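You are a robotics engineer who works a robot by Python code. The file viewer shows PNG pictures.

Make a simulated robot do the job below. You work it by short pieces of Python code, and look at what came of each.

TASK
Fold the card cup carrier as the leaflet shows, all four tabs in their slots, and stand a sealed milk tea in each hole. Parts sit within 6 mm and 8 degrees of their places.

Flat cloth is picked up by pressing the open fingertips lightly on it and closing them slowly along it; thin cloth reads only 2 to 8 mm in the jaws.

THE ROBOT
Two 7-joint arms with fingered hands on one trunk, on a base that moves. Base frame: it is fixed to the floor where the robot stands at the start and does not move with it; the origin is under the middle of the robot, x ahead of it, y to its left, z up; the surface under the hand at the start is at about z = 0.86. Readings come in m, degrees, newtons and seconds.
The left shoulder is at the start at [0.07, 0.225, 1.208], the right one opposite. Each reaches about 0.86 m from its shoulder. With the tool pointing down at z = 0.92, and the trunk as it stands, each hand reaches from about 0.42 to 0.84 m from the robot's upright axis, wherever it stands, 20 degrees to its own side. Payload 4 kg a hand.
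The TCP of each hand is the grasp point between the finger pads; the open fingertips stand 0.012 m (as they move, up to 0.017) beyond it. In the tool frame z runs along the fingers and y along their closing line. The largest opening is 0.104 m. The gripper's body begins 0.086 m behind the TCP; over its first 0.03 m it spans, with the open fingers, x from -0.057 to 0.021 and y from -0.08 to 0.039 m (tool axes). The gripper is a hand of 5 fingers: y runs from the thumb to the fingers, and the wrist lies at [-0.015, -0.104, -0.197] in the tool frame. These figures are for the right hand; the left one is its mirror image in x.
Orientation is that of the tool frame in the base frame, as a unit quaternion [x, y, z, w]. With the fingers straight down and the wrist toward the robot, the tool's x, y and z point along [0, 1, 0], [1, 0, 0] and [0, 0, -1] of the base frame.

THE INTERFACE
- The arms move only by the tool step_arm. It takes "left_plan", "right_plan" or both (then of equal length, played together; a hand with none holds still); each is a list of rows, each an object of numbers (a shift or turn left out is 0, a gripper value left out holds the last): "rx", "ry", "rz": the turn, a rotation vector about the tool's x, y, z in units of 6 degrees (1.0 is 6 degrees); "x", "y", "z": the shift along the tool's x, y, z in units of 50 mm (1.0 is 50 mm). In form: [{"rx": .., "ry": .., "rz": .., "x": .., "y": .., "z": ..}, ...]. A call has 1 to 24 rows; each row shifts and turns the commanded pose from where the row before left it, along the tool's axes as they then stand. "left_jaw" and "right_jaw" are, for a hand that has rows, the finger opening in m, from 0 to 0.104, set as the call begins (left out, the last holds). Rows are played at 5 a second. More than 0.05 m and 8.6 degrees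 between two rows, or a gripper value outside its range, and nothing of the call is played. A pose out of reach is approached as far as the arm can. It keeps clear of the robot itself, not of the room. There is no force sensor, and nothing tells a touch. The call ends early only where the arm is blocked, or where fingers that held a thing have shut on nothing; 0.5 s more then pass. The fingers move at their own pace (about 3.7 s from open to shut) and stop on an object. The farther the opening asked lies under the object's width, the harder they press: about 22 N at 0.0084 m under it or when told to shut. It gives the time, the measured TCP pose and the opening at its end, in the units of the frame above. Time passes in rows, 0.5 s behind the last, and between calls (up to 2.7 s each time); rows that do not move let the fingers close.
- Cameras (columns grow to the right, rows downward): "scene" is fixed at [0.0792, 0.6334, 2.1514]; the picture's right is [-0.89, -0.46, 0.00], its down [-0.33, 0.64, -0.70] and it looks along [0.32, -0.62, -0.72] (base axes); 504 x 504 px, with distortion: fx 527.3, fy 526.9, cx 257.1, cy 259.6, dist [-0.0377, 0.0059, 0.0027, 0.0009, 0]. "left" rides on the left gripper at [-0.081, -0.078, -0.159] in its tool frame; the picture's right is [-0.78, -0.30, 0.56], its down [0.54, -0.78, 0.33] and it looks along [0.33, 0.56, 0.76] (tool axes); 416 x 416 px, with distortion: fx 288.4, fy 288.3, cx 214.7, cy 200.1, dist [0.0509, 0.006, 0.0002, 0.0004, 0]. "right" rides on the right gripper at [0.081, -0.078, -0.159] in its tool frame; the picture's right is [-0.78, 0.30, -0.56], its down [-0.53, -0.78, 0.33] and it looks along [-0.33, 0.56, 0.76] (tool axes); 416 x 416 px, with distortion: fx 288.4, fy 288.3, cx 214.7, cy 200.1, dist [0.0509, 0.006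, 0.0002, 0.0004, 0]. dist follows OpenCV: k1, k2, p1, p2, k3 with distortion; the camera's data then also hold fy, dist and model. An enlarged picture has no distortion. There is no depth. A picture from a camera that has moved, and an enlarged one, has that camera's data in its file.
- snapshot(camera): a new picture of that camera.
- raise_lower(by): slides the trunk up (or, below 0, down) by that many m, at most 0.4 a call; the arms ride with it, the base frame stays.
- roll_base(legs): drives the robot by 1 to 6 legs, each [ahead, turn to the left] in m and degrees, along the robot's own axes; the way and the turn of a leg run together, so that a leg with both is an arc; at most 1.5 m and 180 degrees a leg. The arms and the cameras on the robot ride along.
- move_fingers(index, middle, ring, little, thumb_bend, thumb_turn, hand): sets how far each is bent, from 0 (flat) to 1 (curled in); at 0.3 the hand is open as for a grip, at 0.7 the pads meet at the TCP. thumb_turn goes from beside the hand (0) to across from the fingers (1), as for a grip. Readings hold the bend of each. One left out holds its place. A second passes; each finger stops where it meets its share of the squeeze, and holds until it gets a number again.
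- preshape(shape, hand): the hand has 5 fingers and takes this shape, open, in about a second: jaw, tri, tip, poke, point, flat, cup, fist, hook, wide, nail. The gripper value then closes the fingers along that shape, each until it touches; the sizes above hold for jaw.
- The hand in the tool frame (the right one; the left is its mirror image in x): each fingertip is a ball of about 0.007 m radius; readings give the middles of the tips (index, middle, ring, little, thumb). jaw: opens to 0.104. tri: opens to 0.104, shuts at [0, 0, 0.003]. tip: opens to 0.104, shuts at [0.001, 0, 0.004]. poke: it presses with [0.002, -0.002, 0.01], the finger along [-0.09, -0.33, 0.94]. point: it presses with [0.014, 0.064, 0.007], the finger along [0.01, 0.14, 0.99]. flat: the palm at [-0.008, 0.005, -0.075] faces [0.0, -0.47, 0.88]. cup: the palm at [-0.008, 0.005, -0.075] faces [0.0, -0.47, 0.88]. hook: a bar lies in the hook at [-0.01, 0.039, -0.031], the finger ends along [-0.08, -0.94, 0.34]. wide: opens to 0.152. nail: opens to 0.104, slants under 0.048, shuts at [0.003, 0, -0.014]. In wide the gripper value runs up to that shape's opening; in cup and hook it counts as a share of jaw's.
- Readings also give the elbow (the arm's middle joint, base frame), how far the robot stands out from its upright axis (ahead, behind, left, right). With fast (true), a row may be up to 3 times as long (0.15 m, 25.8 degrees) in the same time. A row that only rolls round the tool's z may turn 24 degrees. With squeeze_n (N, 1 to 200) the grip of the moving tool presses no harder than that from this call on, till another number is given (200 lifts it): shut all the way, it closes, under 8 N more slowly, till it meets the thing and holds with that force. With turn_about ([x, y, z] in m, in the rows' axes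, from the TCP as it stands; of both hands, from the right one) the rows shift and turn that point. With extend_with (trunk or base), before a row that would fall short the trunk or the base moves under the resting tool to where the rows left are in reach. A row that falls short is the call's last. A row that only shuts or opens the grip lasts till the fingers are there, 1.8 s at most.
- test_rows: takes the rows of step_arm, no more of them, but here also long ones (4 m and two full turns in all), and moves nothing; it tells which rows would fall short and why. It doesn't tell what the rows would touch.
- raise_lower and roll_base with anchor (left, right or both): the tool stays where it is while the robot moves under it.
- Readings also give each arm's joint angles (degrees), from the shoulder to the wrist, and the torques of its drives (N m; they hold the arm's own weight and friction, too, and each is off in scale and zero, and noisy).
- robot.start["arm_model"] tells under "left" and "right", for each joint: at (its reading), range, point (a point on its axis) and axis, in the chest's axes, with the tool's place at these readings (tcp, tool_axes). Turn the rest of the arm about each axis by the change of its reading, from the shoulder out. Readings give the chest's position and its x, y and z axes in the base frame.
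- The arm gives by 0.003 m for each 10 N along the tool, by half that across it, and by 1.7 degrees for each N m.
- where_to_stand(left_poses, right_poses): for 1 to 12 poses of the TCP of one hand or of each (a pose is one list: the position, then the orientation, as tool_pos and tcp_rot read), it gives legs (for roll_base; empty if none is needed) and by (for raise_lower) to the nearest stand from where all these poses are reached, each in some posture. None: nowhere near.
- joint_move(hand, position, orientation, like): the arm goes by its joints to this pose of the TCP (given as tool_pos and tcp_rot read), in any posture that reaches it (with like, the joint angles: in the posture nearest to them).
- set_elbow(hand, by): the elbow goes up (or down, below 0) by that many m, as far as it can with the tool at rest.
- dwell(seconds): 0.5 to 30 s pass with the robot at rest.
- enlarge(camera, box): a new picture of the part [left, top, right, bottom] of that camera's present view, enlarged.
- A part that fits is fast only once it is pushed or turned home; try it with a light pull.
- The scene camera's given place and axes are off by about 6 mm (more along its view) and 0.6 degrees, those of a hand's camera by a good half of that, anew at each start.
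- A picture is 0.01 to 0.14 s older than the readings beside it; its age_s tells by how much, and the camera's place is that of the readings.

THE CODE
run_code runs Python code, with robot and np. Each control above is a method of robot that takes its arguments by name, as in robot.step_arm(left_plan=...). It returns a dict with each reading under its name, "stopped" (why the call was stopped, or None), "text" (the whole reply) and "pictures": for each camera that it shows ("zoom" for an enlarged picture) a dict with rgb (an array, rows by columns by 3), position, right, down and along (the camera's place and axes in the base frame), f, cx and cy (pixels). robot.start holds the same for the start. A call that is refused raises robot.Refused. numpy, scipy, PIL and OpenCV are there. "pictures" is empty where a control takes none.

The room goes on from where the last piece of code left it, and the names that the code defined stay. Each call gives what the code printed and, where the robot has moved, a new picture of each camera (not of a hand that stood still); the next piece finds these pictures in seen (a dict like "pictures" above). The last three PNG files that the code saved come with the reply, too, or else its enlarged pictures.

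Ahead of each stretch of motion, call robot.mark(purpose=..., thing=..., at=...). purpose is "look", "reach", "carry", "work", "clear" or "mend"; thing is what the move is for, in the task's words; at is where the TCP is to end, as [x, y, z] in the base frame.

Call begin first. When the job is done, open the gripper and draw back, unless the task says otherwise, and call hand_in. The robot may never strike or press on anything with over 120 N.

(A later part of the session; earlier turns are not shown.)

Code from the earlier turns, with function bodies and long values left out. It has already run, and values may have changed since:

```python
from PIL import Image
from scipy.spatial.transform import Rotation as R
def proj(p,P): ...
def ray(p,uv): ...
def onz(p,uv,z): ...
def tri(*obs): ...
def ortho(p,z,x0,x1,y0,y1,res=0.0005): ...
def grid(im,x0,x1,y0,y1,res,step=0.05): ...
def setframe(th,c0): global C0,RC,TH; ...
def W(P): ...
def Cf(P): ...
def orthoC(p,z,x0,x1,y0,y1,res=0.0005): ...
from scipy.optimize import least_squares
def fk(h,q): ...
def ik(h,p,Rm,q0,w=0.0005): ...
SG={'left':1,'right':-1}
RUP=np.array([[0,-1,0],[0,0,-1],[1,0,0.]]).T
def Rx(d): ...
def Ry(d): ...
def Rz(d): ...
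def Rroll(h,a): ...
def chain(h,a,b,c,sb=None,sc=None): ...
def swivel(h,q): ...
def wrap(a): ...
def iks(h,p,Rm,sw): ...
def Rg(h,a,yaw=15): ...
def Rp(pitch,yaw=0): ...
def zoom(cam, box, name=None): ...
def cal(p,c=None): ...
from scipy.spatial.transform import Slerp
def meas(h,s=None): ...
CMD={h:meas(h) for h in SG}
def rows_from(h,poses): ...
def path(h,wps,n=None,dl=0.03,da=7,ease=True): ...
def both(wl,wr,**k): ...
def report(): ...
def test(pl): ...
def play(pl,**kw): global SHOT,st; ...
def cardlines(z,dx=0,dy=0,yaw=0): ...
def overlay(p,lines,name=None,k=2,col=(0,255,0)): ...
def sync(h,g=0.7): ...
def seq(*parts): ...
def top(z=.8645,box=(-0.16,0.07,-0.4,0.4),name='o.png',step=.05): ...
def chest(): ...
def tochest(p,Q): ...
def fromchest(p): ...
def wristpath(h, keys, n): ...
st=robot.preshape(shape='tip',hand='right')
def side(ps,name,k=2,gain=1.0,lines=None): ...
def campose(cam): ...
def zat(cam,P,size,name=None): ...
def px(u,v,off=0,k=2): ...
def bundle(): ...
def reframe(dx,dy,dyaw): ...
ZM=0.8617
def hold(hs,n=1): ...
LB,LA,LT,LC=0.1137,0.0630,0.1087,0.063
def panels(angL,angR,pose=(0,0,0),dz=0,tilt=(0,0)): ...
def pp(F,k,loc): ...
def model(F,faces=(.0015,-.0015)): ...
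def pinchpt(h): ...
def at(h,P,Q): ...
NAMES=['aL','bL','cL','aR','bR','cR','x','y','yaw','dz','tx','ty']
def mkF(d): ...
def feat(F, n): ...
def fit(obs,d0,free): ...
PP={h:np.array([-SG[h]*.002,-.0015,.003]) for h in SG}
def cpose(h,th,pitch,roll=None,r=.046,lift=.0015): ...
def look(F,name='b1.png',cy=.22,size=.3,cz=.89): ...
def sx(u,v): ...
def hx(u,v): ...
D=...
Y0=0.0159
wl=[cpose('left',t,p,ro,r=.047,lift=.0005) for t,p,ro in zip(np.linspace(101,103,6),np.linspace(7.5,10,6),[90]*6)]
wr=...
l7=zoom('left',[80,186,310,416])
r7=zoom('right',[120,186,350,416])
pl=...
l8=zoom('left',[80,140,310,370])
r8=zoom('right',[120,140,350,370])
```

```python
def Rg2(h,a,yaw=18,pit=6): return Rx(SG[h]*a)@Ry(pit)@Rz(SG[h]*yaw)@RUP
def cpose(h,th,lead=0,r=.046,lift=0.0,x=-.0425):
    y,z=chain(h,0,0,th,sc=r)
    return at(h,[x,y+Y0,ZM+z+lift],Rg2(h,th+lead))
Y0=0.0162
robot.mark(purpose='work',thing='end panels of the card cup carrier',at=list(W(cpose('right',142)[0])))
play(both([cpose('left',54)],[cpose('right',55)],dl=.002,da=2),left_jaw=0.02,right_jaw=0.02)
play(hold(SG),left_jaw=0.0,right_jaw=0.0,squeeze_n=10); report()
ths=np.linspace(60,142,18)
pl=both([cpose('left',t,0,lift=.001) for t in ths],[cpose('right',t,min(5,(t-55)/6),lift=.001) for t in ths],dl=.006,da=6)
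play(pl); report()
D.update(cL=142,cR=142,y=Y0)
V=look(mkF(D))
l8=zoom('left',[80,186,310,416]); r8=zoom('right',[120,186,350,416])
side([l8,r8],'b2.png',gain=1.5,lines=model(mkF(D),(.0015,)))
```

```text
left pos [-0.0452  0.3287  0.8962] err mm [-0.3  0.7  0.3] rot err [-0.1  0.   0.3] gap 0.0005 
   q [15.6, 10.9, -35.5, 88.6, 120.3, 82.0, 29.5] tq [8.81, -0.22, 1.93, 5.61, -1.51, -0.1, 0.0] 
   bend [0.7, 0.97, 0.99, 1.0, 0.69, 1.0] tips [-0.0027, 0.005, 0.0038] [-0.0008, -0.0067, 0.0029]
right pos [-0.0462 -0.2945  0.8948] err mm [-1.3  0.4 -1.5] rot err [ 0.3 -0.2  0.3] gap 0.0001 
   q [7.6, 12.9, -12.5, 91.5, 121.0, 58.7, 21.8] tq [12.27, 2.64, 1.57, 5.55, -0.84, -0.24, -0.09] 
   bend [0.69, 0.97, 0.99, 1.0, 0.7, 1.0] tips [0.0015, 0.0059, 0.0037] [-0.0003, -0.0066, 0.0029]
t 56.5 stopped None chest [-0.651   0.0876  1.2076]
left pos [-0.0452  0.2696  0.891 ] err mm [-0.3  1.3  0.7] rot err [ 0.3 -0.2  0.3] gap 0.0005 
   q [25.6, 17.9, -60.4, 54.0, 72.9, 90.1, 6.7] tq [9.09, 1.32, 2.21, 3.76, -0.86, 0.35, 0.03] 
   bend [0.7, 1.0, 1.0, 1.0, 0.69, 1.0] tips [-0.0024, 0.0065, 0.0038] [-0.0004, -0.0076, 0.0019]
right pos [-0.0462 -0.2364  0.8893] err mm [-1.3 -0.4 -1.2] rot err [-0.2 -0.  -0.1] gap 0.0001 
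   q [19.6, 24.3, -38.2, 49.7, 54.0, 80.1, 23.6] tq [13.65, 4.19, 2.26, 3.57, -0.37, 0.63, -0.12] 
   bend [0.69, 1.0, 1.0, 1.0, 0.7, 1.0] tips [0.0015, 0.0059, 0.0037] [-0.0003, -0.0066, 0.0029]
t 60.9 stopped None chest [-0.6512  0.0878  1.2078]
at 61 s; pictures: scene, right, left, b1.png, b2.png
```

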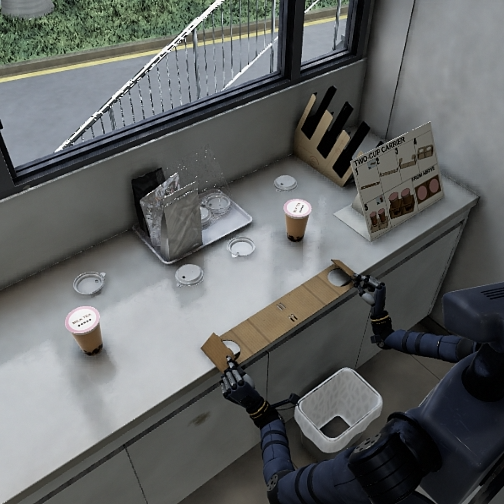

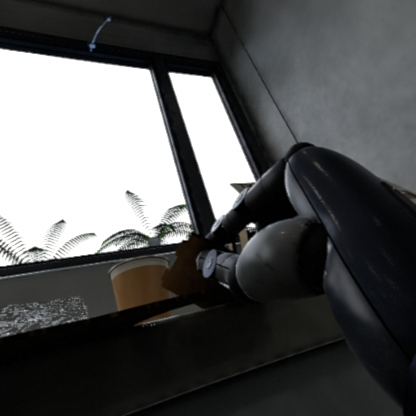

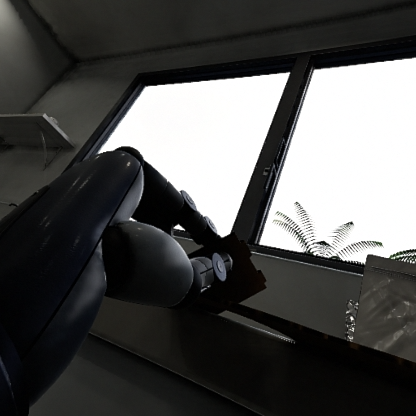

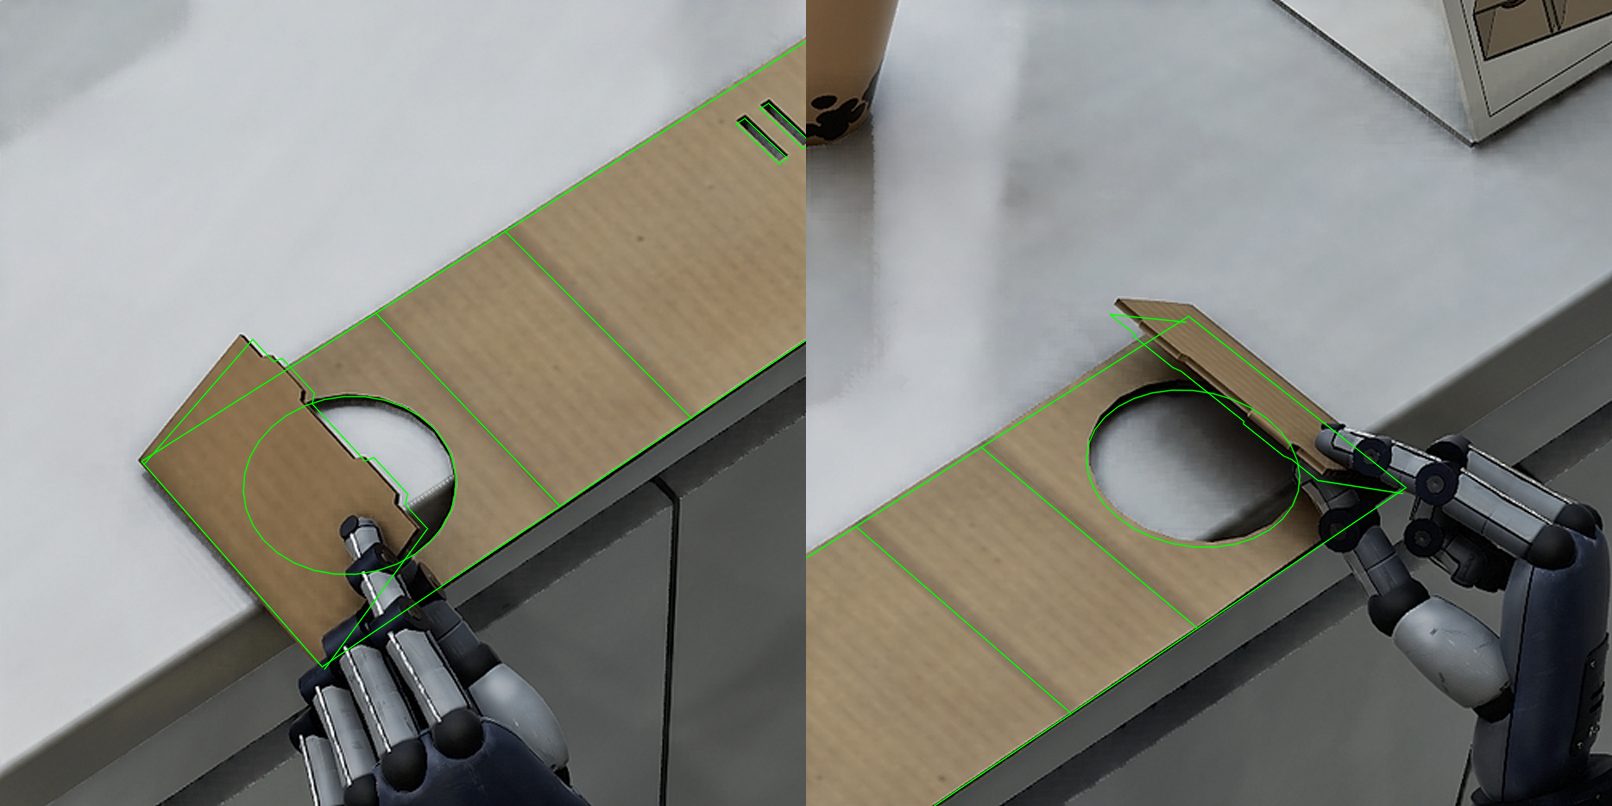

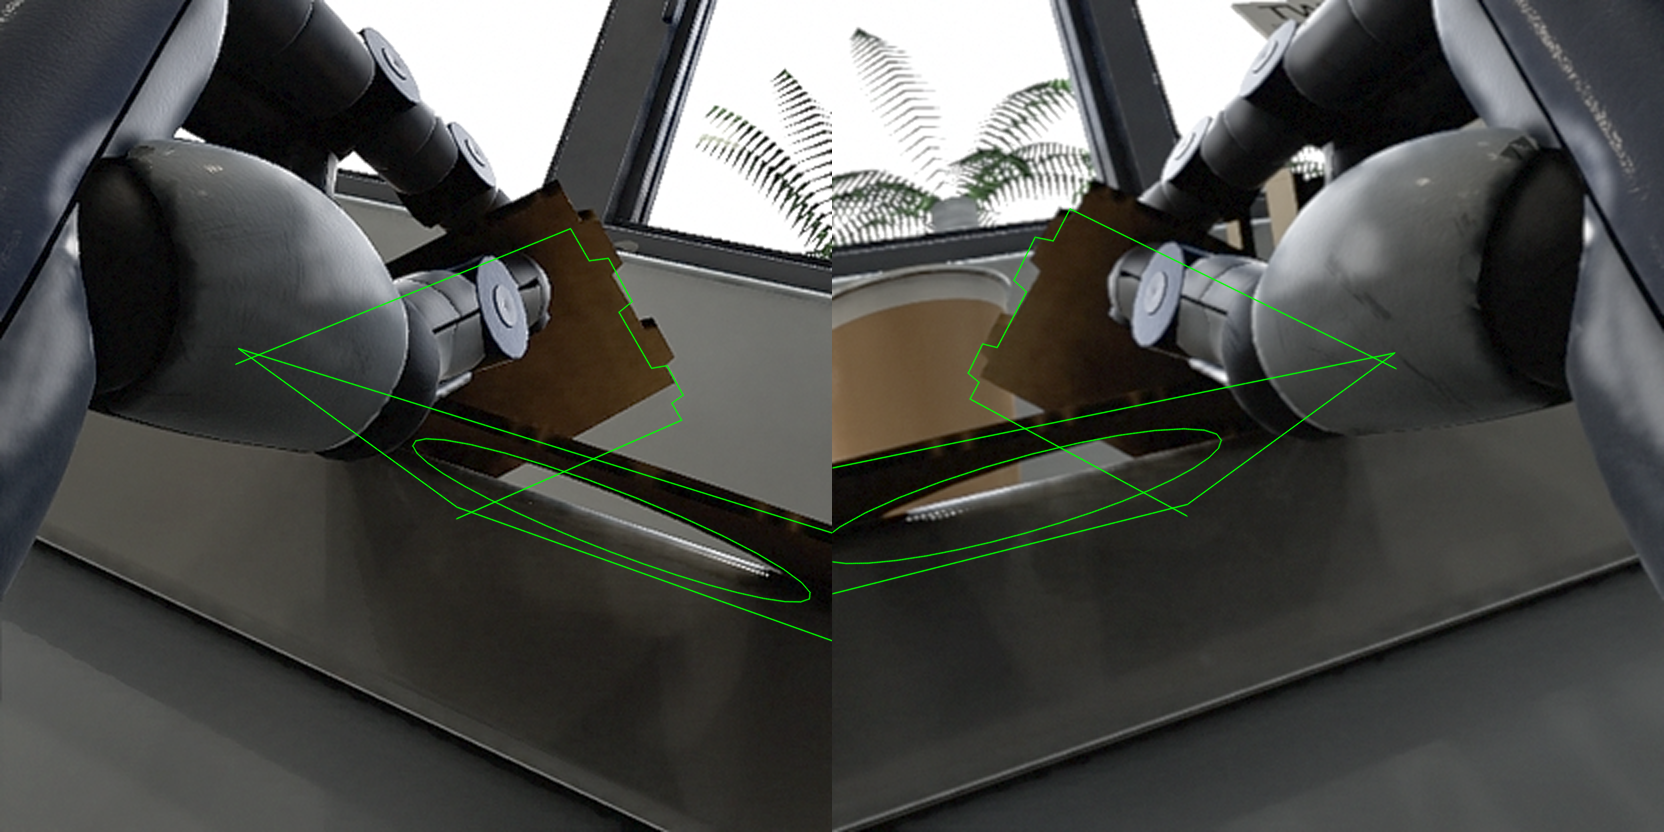

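```python
a,b=V
D=fit([(a,'LCFo',sx(240,335)),(a,'LBFo',sx(139,460)),(a,'LCNo',sx(419,523)),(a,'LAFi',sx(375,313)),(a,'L0Ni',sx(690,419)),
 (b,'RCFo',sx(1119,299)),(b,'RCNo',sx(1329,468)),(b,'RBFo',sx(1192,305)),(b,'RAFi',sx(982,446)),(b,'RANi',sx(1197,627)),
 (l8,'LCFi',hx(675,385)),(l8,'LCNi',hx(563,192)),(r8,'RCFi',hx(980,378)),(r8,'RCNi',hx(1083,191))],D,NAMES)
ex={'left':142+(142-D['cL']),'right':142+(142-D['cR'])}; print(ex)
ex={h:float(np.clip(v,142,151)) for h,v in ex.items()}
pl=seq(lambda:both([cpose('left',ex['left'],-3,lift=.001)],[cpose('right',ex['right'],0,lift=.001)],dl=.003,da=3),
       lambda:hold(SG,3),
       lambda:both(*[[cpose(h,t,0,lift=.001) for t in np.linspace(140,85,8)] for h in SG],dl=.008,da=7))
play(pl)
robot.mark(purpose='clear',thing='end panels of the card cup carrier',at=list(W(CMD['right'][0])))
play(hold(SG),left_jaw=0.04,right_jaw=0.04); report()
D.update(aL=0,bL=0,cL=85,aR=0,bR=0,cR=85,x=0,y=Y0,yaw=0,dz=0,tx=0,ty=0)
V=look(mkF(D))
l8=zoom('left',[80,140,310,370]); r8=zoom('right',[120,140,350,370])
side([l8,r8],'b2.png',gain=1.5,lines=model(mkF(D),(.0015,)))
```

```text
{'aL': -1.3, 'bL': 3.8, 'cL': 133.3, 'aR': -0.3, 'bR': 1.7, 'cR': 138.3, 'x': 0.0005, 'y': 0.015, 'yaw': 0.1, 'dz': -0.0011, 'tx': -0.1, 'ty': -1.2}
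res [ 0.5 -2.4 -1.8  2.6 -1.5  0.9  1.7  0.4  1.6  0.1  1.  -2.2 -0.4 -2.   2.4  2.2 -0.2 -1.1  0.2  1.2  0.9 -0.7  0.4  0.4 -1.8  0.1 -0.9  1.6]
{'left': np.float64(150.74604357453), 'right': np.float64(145.73057434405558)}
left pos [-0.046   0.307   0.9068] err mm [-1.1  0.4  1.2] rot err [ 0.2 -0.1  0.1] gap 0.0395 
   q [19.6, 12.7, -45.9, 75.3, 101.3, 87.0, 24.2] tq [8.76, -0.08, 2.03, 5.37, -1.51, 0.13, 0.0] 
   bend [0.54, 0.93, 0.95, 0.96, 0.55, 1.0] tips [-0.0002, 0.0271, 0.004] [-0.0003, -0.0276, 0.0019]
right pos [-0.0466 -0.274   0.9032] err mm [-1.8  0.2 -2.4] rot err [-0.1 -0.3  0.3] gap 0.0384 
   q [10.0, 16.4, -22.1, 78.7, 92.8, 63.9, 28.9] tq [12.59, 2.64, 2.12, 5.25, -0.83, 0.24, -0.07] 
   bend [0.54, 0.93, 0.95, 0.96, 0.55, 1.0] tips [0.0001, 0.0265, 0.0037] [-0.0002, -0.0277, 0.0038]
t 66.6 stopped None chest [-0.651   0.0876  1.2075]
at 67 s; pictures: scene, right, left, b1.png, b2.png
```

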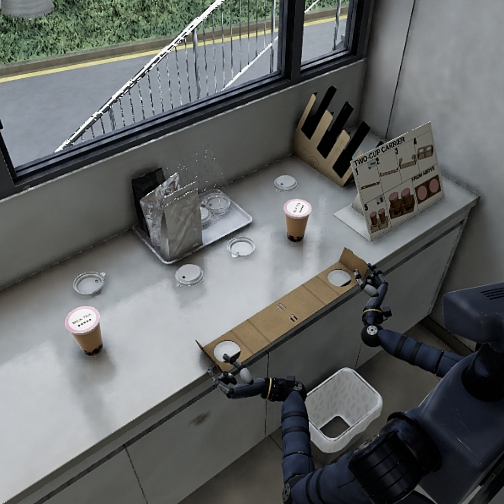

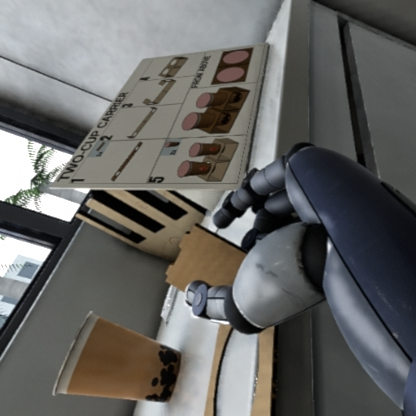

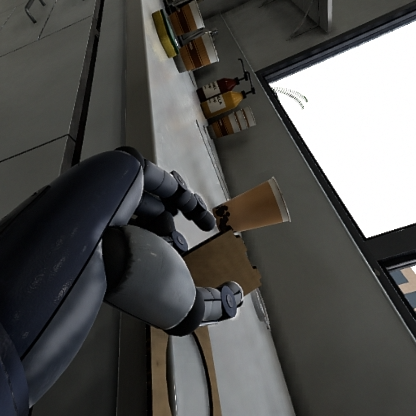

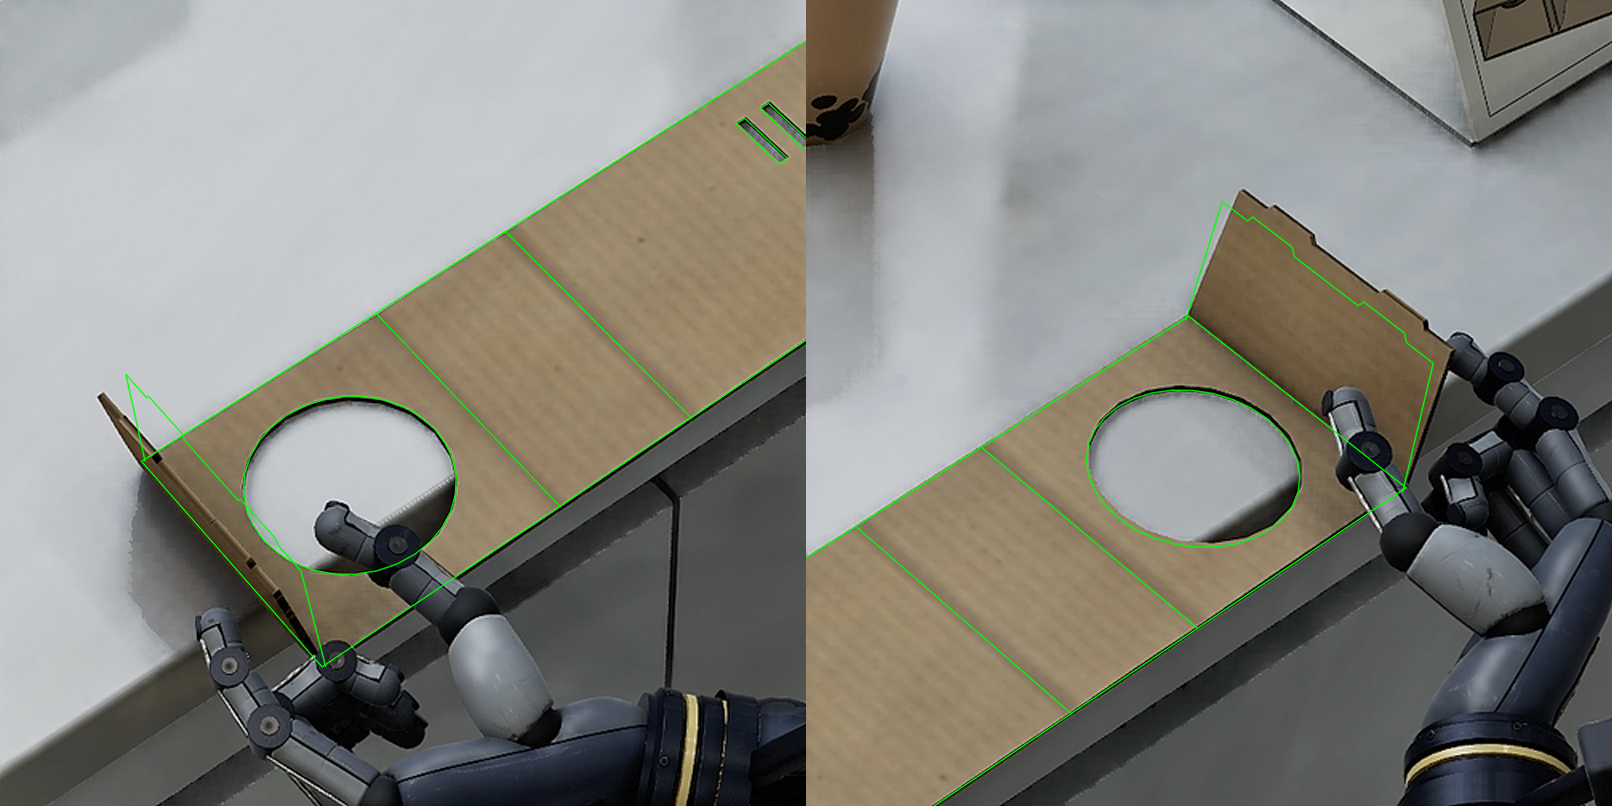

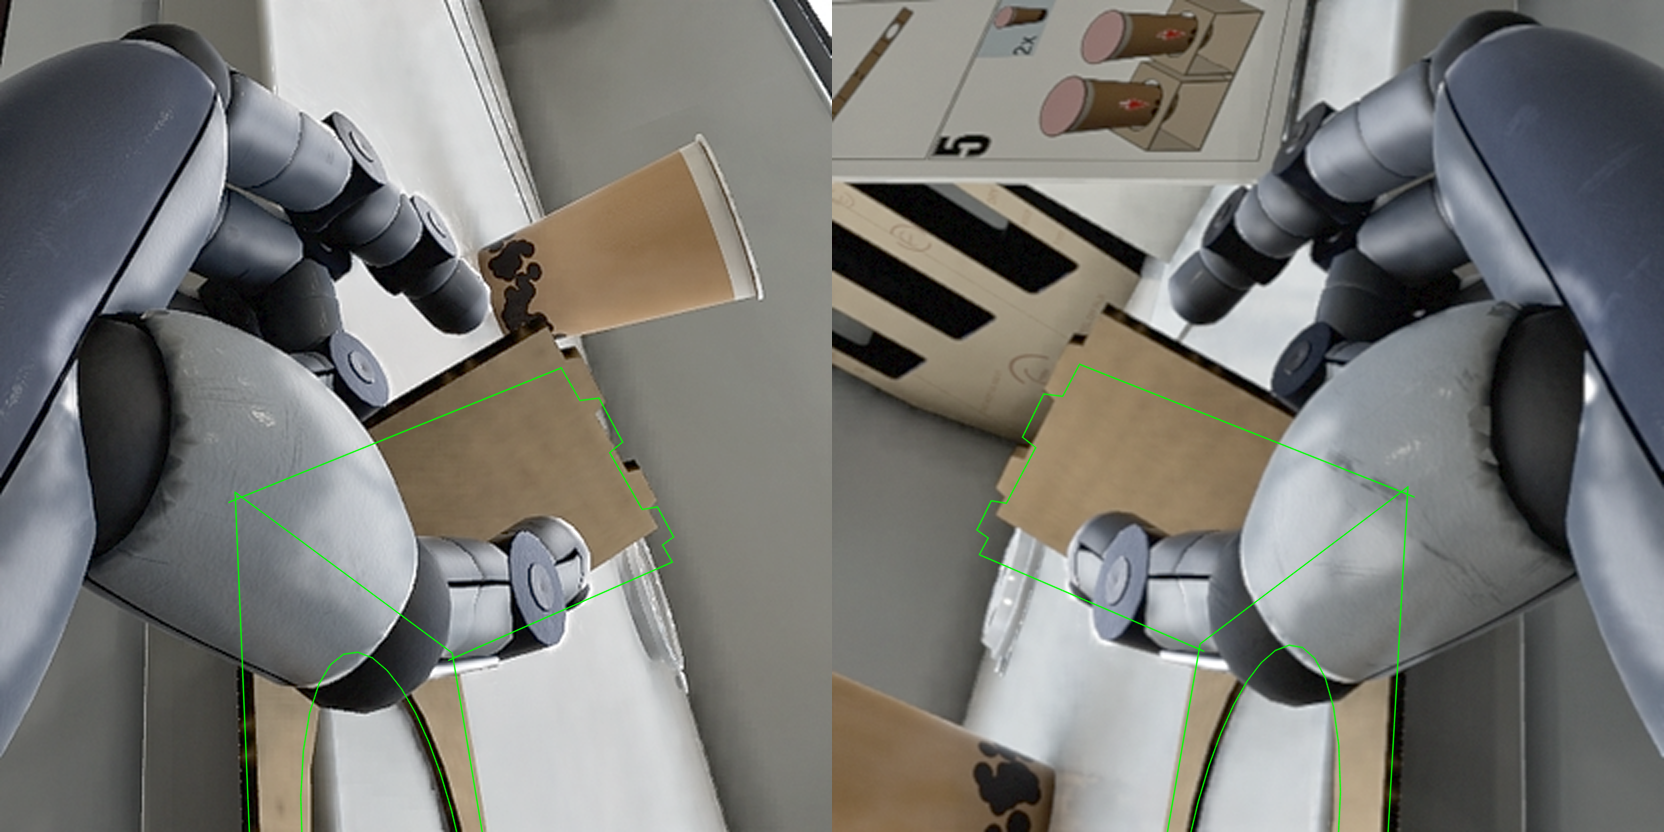

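```python
a,b=V
D.update(cL=75,cR=75)
D=fit([(a,'LCFi',sx(104,392)),(a,'LBFi',sx(142,461)),(a,'LAFi',sx(377,314)),(a,'L0Ni',sx(691,418)),
 (b,'RCFi',sx(1240,192)),(b,'RCNi',sx(1450,352)),(b,'RBFi',sx(1188,316)),(b,'RBNi',sx(1405,487)),
 (l8,'LCFi',hx(658,530)),(l8,'LCNi',hx(548,327)),(r8,'RCFi',hx(997,516)),(r8,'RCNi',hx(1102,313))],D,['cL','cR','x','y','yaw','dz'])
CLOUD=np.array([[-.01,.003,-.027,.008],[-.011,.025,-.02,.008],[-.027,0,-.034,.008],[-.029,.022,-.028,.008],[-.04,0,-.042,.008],[-.045,.018,-.04,.008],[-.05,.025,-.075,.009],[.015,-.02,-.033,.008],[.005,-.043,-.055,.012],[0,-.038,-.095,.018],[-.04,-.03,-.11,.018],[-.015,-.05,-.125,.04]])
def cloud(h,p,Q): return p+(CLOUD[:,:3]*[-SG[h],1,1])@Q.T
def Rk(h,pitch,yaw,sup): return Rp(pitch,yaw)@Rz(-SG[h]*sup)
for pitch,yaw,sup in [(35,0,0),(35,0,15),(35,-15,20),(40,-15,25),(45,-15,35),(45,-25,40),(50,-20,45),(40,-30,25)]:
    Q=Rk('left',pitch,yaw,sup); p=np.array([.005,Y0+.07,.87])
    cl=(cloud('left',p,Q)[:,2]-CLOUD[:,3]-.863)
    print(pitch,yaw,sup,'clear',cl.min().round(3),cl.argmin(),'cam',(p+Q@[-.081,-.078,-.159]).round(3),*[iks('left',*tochest(p,Q),sw)[0].round(0) for sw in (25,45)])
```

```text
{'aL': 0.0, 'bL': 0.0, 'cL': 77.0, 'aR': 0.0, 'bR': 0.0, 'cR': 75.0, 'x': -0.0003, 'y': 0.0163, 'yaw': 0.0, 'dz': 0.0004, 'tx': 0.0, 'ty': 0.0}
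res [ 1.3 -1.8  1.3 -0.8 -0.8 -0.6  0.1 -0.2  1.2 -0.4  1.6 -0.2 -1.2  0.5 -0.9  0.8 -0.1 -0.7 -1.8 -0.3 -0.3 -0.2 -0.7  1.2]
35 0 0 clear -0.009 8 cam [-0.17   0.005  0.897] [ 23.   5. -48.  79. 108.  46. -90.] [ 33.  11. -65.  79. 120.  58. -83.]
35 0 15 clear -0.006 8 cam [-0.156 -0.012  0.917] [ 25.   2. -51.  75. 109.  58. -78.] [ 35.   8. -68.  75. 122.  69. -72.]
35 -15 20 clear -0.005 8 cam [-0.173  0.027  0.924] [ 22.   7. -45.  81. 112.  41. -76.] [ 32.  14. -63.  81. 121.  53. -68.]
40 -15 25 clear 0.002 8 cam [-0.163  0.021  0.944] [ 23.   6. -46.  83. 123.  46. -84.] [ 34.  13. -63.  83. 131.  57. -73.]
45 -15 35 clear 0.011 8 cam [-0.144  0.011  0.97 ] [ 26.   4. -47.  83. 132.  57. -84.] [ 37.  11. -64.  83. 142.  66. -73.]
45 -25 40 clear 0.011 4 cam [-0.149  0.034  0.977] [ 24.   6. -44.  86. 140.  48. -89.] [ 35.  15. -61.  86. 145.  57. -75.]
50 -20 45 clear 0.013 2 cam [-0.128  0.015  0.993] [ 28.   3. -46.  84. 142.  62. -87.] [ 39.  11. -62.  84. 152.  69. -74.]
40 -30 25 clear 0.002 8 cam [-0.174  0.067  0.944] [ 21.  10. -39.  85. 136.  25. -97.] [ 31.  19. -56.  85. 134.  35. -78.]
at 67 s; pictures: none, as the robot has not moved
```

```python
reframe(-0.0003,0.0163,0.0); Y0=0; D.update(x=0,y=0,dz=0); ZM=0.8619
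for h in SG: sync(h,.6)
SB=0.0865
def bpose(h,a,b,lead=0,x=-.044,sb=None,dy=0,dz=0,yaw=18):
    y,z=chain(h,a,b,0,sb=sb or SB)
    return at(h,[x,y+Y0+dy,ZM+z+dz],Rg2(h,a+b+lead,yaw,4))
QH=Rk('left',44,-22,35)
robot.mark(purpose='reach',thing='right top panel of the card cup carrier',at=list(W(bpose('right',0,0,20)[0])))
play(both([(CMD['left'][0]+[-.032,0,0],CMD['left'][1])],[(CMD['right'][0]+[-.032,0,0],CMD['right'][1])],dl=.014))
pl=both([([-.095,.25,.915],Slerp([0,1],R.from_matrix([CMD['left'][1],QH]))(.25).as_matrix()),([-.03,.10,.915],QH),([.005,.07,.886],QH)],
        [bpose('right',0,12,40,x=-.088),bpose('right',0,0,20,x=-.076)],dl=.025,da=7)
r=test(pl)
if 'every row is in reach' in r:
    play(pl,left_jaw=0.0,right_jaw=0.026); report()
    V=look(mkF(D),cy=.15,size=.35)
```

```text
every row is in reach
left fingertips at the last pose, as now bent (base frame): [[0.518, -0.264, 0.899], [0.469, -0.229, 0.913], [0.468, -0.212, 0.91], [0.467, -0.199, 0.91], [0.473, -0.263, 0.868]]
right fingertips at the last pose, as now bent (base frame): [[0.282, -0.542, 0.835], [0.254, -0.493, 0.86], [0.261, -0.476, 0.856], [0.263, -0.463, 0.853], [0.292, -0.526, 0.887]]
left pos [0.0031 0.0694 0.8864] err mm [-1.9 -0.6  0.4] rot err [-0.1 -0.1  0.2] gap 0.0 
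   q [36.3, 15.4, -62.8, 88.3, 144.1, 59.6, -75.8] tq [10.44, -0.85, 4.04, 5.28, -1.18, -0.11, 0.0] 
   bend [0.7, 0.97, 0.99, 1.0, 0.69, 1.0] tips [-0.0016, 0.0022, 0.0033] [-0.0003, -0.0075, 0.0035]
right pos [-0.0788 -0.262   0.8605] err mm [-0.5 -1.   0.8] rot err [ 0.1  0.4 -0.2] gap 0.024 
   q [2.8, 12.2, -12.3, 104.9, 149.8, 65.1, 27.2] tq [10.56, 2.32, 1.54, 5.43, -0.6, -0.61, -0.09] 
   bend [0.59, 0.93, 0.95, 0.96, 0.6, 1.0] tips [-0.0007, 0.0203, 0.0044] [-0.0007, -0.0213, 0.0032]
t 71.9 stopped None chest [-0.6495  0.0692  1.2085]
at 72 s; pictures: scene, right, left, b1.png
```

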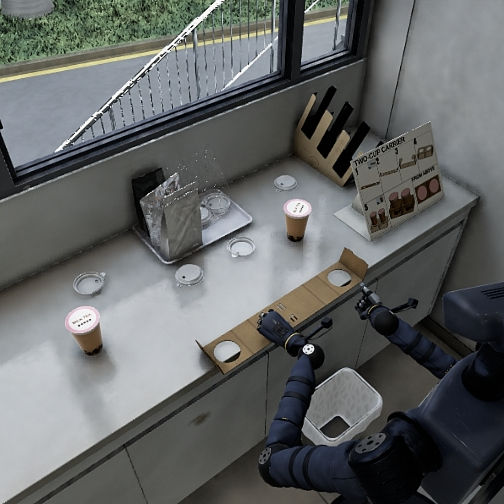

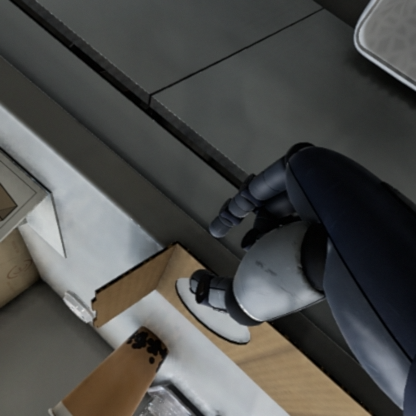

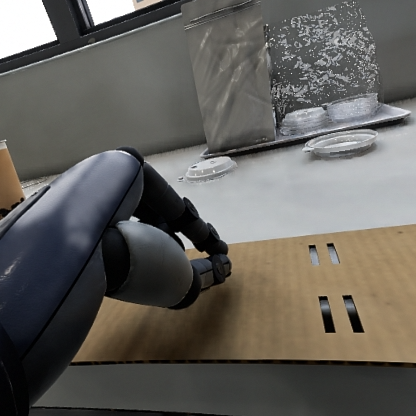

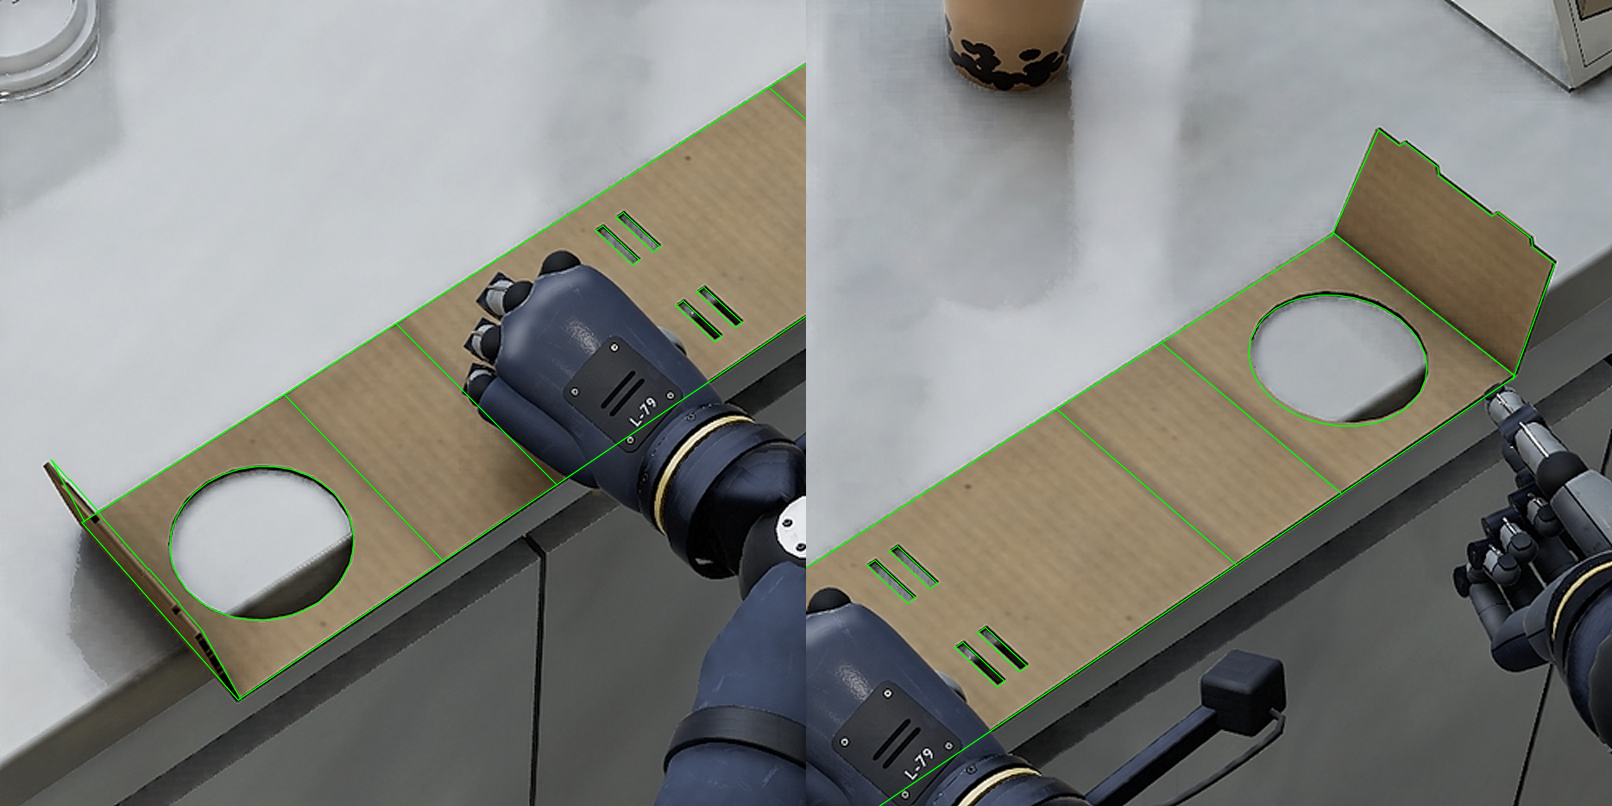

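```python
for h in SG: sync(h,.6)
play(both([([.005,.07,.8725],QH)],[bpose('right',0,0,20,dz=.001)],dl=.008))
play(hold(['right']),right_jaw=0.0,squeeze_n=10); report()
def solveab(c,y,z):
    return least_squares(lambda v:(np.array(chain('left',v[0],v[1],c,sc=LC+.0033))-[y,z])*1000,[80,95.]).x
print(solveab(75,.0063,.012),solveab(75,.0063,-.0015),solveab(90,.0063,-.0015))
def body(h,p,Q):
    c=np.vstack([CLOUD,[-.015,-.104,-.197,.047],[.081,-.078,-.159,.022],[.04,-.085,-.17,.01],[0,0,.003,.015]]); return p+(c[:,:3]*[-SG[h],1,1])@Q.T,c[:,3]
def gap(pl_,pr_):
    a,ra=body('left',*pl_); b,rb=body('right',*pr_); d=np.linalg.norm(a[:,None]-b[None],axis=2)-ra[:,None]-rb[None]
    return d.min().round(3),np.unravel_index(d.argmin(),d.shape)
for a_,b_ in [(2,60),(3,88),(20,90),(35,92),(50,95),(65,100),(75,104),(90,90)]: print(a_,b_,gap(CMD['left'],bpose('right',a_,b_,0)))
if st['right_finger_gap']<0.005:
    robot.mark(purpose='work',thing='right top panel of the card cup carrier',at=list(W(bpose('right',4,86)[0])))
    play({'right':path('right',[bpose('right',np.interp(t,[0,30,90],[0,2,4]),t-np.interp(t,[0,30,90],[0,2,4]),np.interp(t,[0,50],[20,3]),dz=np.interp(t,[0,20],[.001,0])) for t in np.linspace(6,90,15)],dl=.009,da=6)}); report()
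    D.update(aR=4,bR=86); V=look(mkF(D),cy=.15,size=.35)
```

```text
left pos [0.0064 0.0723 0.8752] err mm [1.4 2.3 2.7] rot err [-0.1 -0.1  0. ] gap 0.0068 
   q [35.8, 15.4, -62.8, 86.1, 142.5, 57.8, -73.9] tq [9.03, -1.02, 2.97, 4.36, -0.56, -0.03, -0.04] 
   bend [0.71, 0.95, 0.97, 0.98, 0.65, 1.0] tips [-0.0024, 0.0025, 0.0026] [-0.0013, -0.0063, -0.0001]
right pos [-0.0473 -0.2598  0.8615] err mm [-0.9  1.2  0.8] rot err [ 0.   0.3 -0.3] gap 0.0003 
   q [8.2, 10.8, -12.6, 98.7, 150.0, 64.0, 26.8] tq [12.63, 1.94, 1.42, 5.4, -0.45, -0.7, -0.11] 
   bend [0.69, 0.94, 0.96, 0.97, 0.68, 1.0] tips [0.0019, 0.0017, 0.0033] [0.0018, -0.0122, 0.0025]
t 74.7 stopped None chest [-0.6509  0.0699  1.2091]
[ 65.2421 106.4613] [ 71.6669 107.0931] [87.8126 91.2194]
2 60 (np.float64(0.055), (np.int64(13), np.int64(12)))
3 88 (np.float64(0.073), (np.int64(13), np.int64(12)))
20 90 (np.float64(0.048), (np.int64(13), np.int64(13)))
35 92 (np.float64(0.04), (np.int64(13), np.int64(13)))
50 95 (np.float64(0.053), (np.int64(13), np.int64(13)))
65 100 (np.float64(0.07), (np.int64(12), np.int64(13)))
75 104 (np.float64(0.084), (np.int64(13), np.int64(7)))
90 90 (np.float64(0.073), (np.int64(7), np.int64(15)))
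left pos [0.0059 0.0726 0.8748] err mm [0.9 2.6 2.3] rot err [-0.  -0.1 -0.1] gap 0.0087 
   q [35.8, 15.7, -62.9, 86.3, 142.8, 57.3, -74.0] tq [9.11, -1.08, 2.73, 4.46, -0.27, -0.16, -0.07] 
   bend [0.71, 1.0, 1.0, 1.0, 0.63, 1.0] tips [-0.0044, 0.0043, 0.004] [0.0006, -0.0069, -0.002]
right pos [-0.0464 -0.1777  0.9498] err mm [-0.   0.3 -0.2] rot err [ 0.1 -0.3 -0. ] gap 0.0003 
   q [16.2, 15.1, -39.2, 83.2, 94.2, 77.5, 16.0] tq [12.86, 0.52, 2.24, 5.09, -0.9, 0.08, -0.07] 
   bend [0.7, 1.0, 1.0, 1.0, 0.68, 1.0] tips [0.003, 0.0016, 0.0038] [0.0009, -0.0099, 0.0031]
t 79.0 stopped None chest [-0.6511  0.0703  1.2088]
at 79 s; pictures: scene, right, left, b1.png
```

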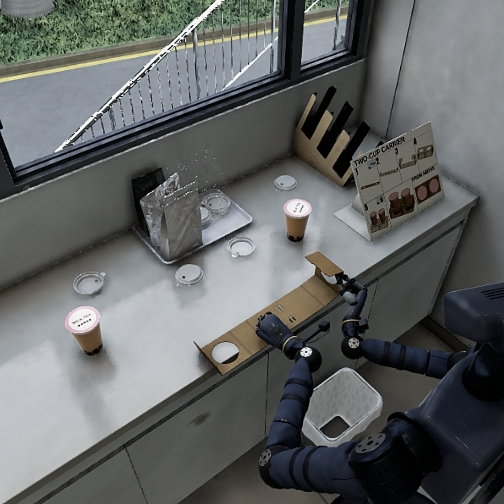

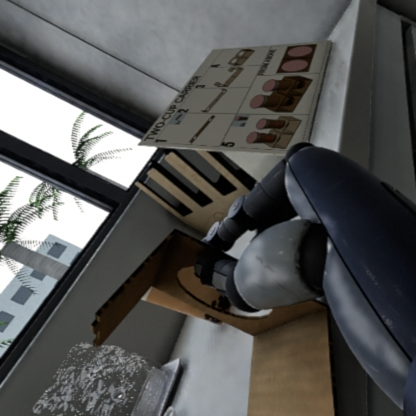

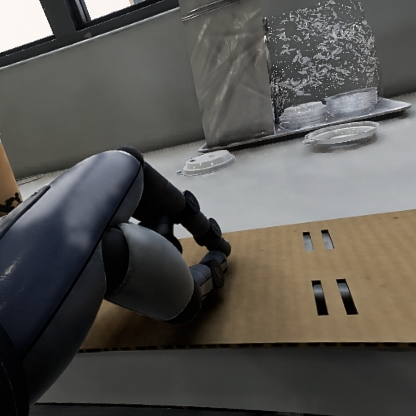

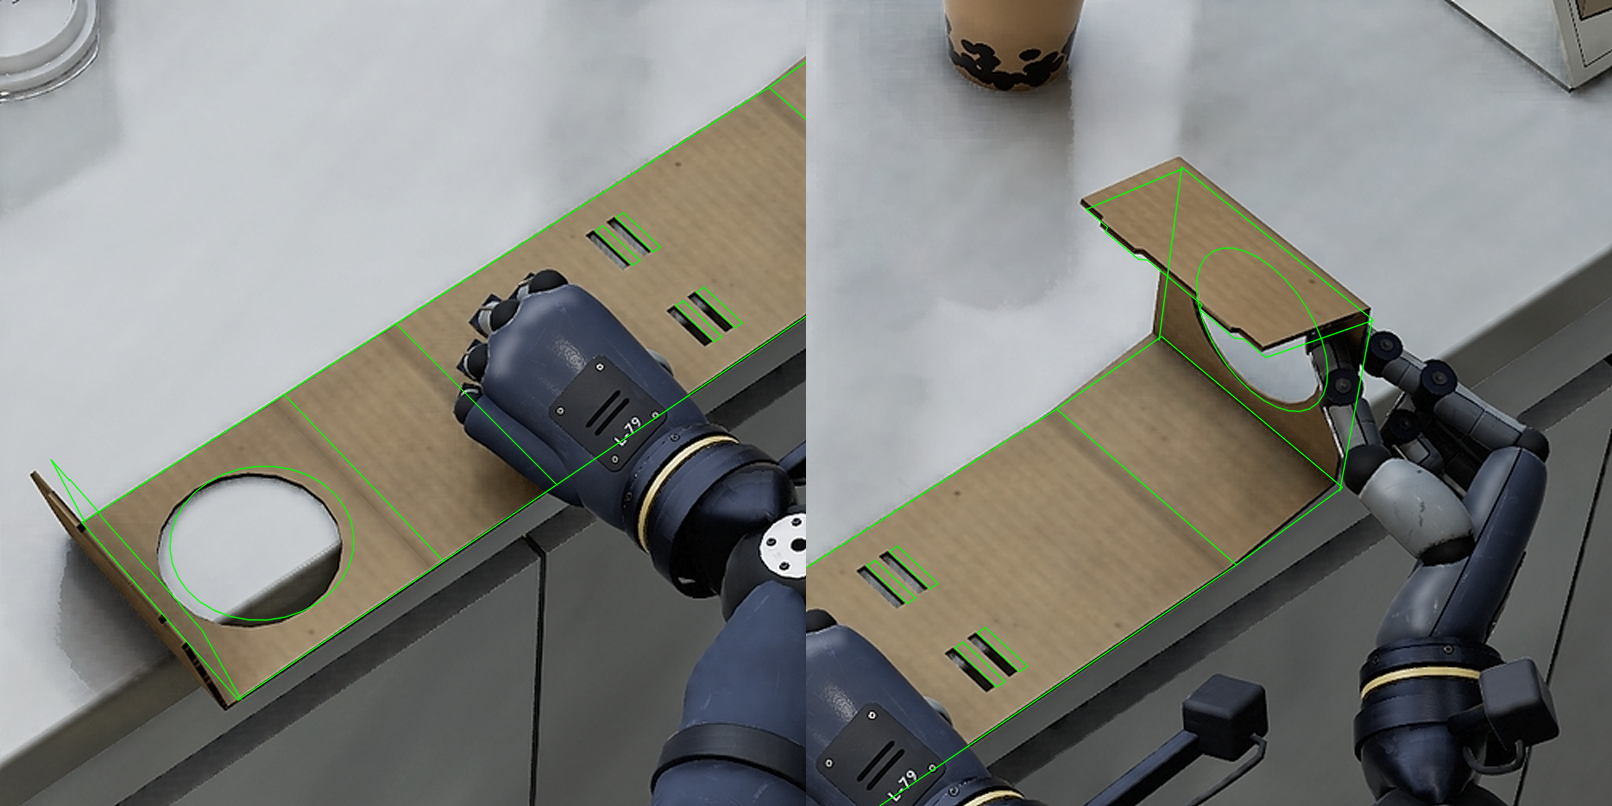

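```python
a,b=V
def slot(s,x,y): return ((s,'0'),[x,y,.0015])
D=fit([(a,'LCFi',sx(36,470)),(a,slot(1,.041,.0085),sx(586,235)),(a,slot(1,-.041,.0085),sx(704,346)),(a,slot(-1,-.041,.0085),sx(734,327)),(a,'LBNo',sx(226,710)),
 (b,'RCFo',sx(1081,199)),(b,'RCNo',sx(1265,346)),(b,'RAFi',sx(1152,333)),(b,'RANi',sx(1330,486)),(b,'RBFo',sx(1181,156))],D,['cL','aR','bR','cR','x','y','yaw'])
F=mkF(D); o,M=F[(-1,'B')]; print((pinchpt('right')-o)@M)
l8=zoom('left',[140,180,370,410]); r8=zoom('right',[80,166,330,416])
side([l8,r8],'b2.png',gain=1.5,lines=model(F,(.0015,)))
```

```text
{'aL': 0.0, 'bL': 0.0, 'cL': 74.4, 'aR': 8.8, 'bR': 80.0, 'cR': 76.8, 'x': 0.0005, 'y': 0.0047, 'yaw': 0.1, 'dz': 0.0, 'tx': 0.0, 'ty': 0.0}
res [-0.2 -0.3  0.4 -0.2  0.8 -0.1 -0.3 -0.   0.1  0.5  0.6 -0.5 -1.6  0.1 -1.1  1.   0.9 -0.   0.5 -0.4]
[-0.0447  0.0814 -0.0035]
at 82 s; pictures: b2.png
```

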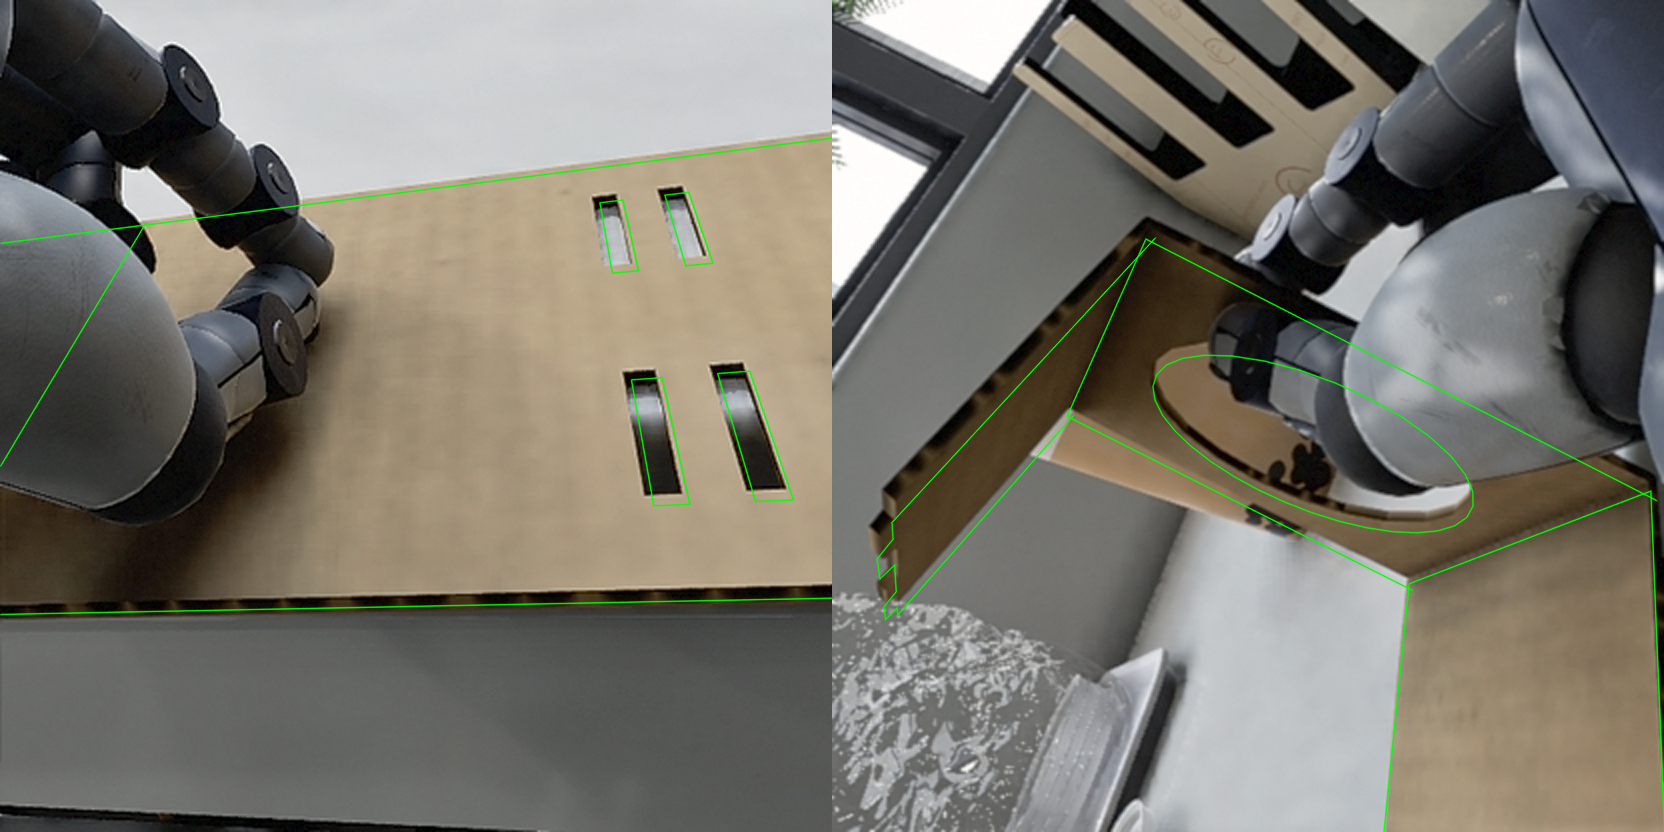

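```python
Y0=0.005; SB=0.0825; PP['right']=np.array([.002,-.004,.003])
ab=solveab(77,.0068,.013); print(ab)
robot.mark(purpose='work',thing='right tabs into their slots',at=list(W(bpose('right',*solveab(77,.0063,-.0015))[0])))
play({'right':path('right',[bpose('right',8.8+(ab[0]-8.8)*u,80+(ab[1]-80)*u,3-8*u) for u in np.linspace(0,1,15)[1:]],dl=.01,da=6)}); report()
D.update(aR=ab[0],bR=ab[1]); F=mkF(D)
def look2(F,cam='left',name='b1.png',sz=.2,c=(0,0,.885)):
    ps=[zat('scene',[0,Y0-SG[cam]*.02,.89],.22),zat(cam,[c[0],Y0+c[1],c[2]],sz)]
    ims=[overlay(dict(p,rgb=(255*(p['rgb']/255.)**(1/1.3)).astype(np.uint8)),model(F,(-.0015,))+[l for l in model(F,(.0015,)) if len(l)==5] if F else [],k=832/p['rgb'].shape[0]) for p in ps]
    Image.fromarray(np.hstack(ims)).save(name); return ps
def ux(u,v): return px(u,v,0,832/504) if u<832 else px(u,v,832,2)
V=look2(F,sz=.15)
```

```text
[ 66.4147 104.7021]
left pos [0.0055 0.0718 0.8748] err mm [0.5 1.8 2.3] rot err [-0.  -0.1 -0.1] gap 0.0102 
   q [35.8, 15.7, -62.9, 86.3, 142.8, 57.3, -74.0] tq [9.4, -1.37, 2.99, 4.11, -0.69, -0.13, -0.02] 
   bend [0.72, 0.99, 1.0, 1.0, 0.63, 1.0] tips [-0.0055, 0.0021, 0.0033] [0.0006, -0.0069, -0.002]
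right pos [-0.0468 -0.0558  0.9378] err mm [-0.3  0.3  2.4] rot err [-0.1 -0.1 -0. ] gap 0.0003 
   q [24.6, 23.3, -58.2, 70.9, 59.8, 71.4, -15.8] tq [14.89, 1.78, 2.86, 3.85, -0.43, 0.55, -0.01] 
   bend [0.69, 1.0, 1.0, 1.0, 0.68, 1.0] tips [0.0023, 0.0024, 0.004] [0.0013, -0.009, 0.0029]
t 85.5 stopped None chest [-0.6512  0.07    1.2086]
at 86 s; pictures: scene, right, left, b1.png
```

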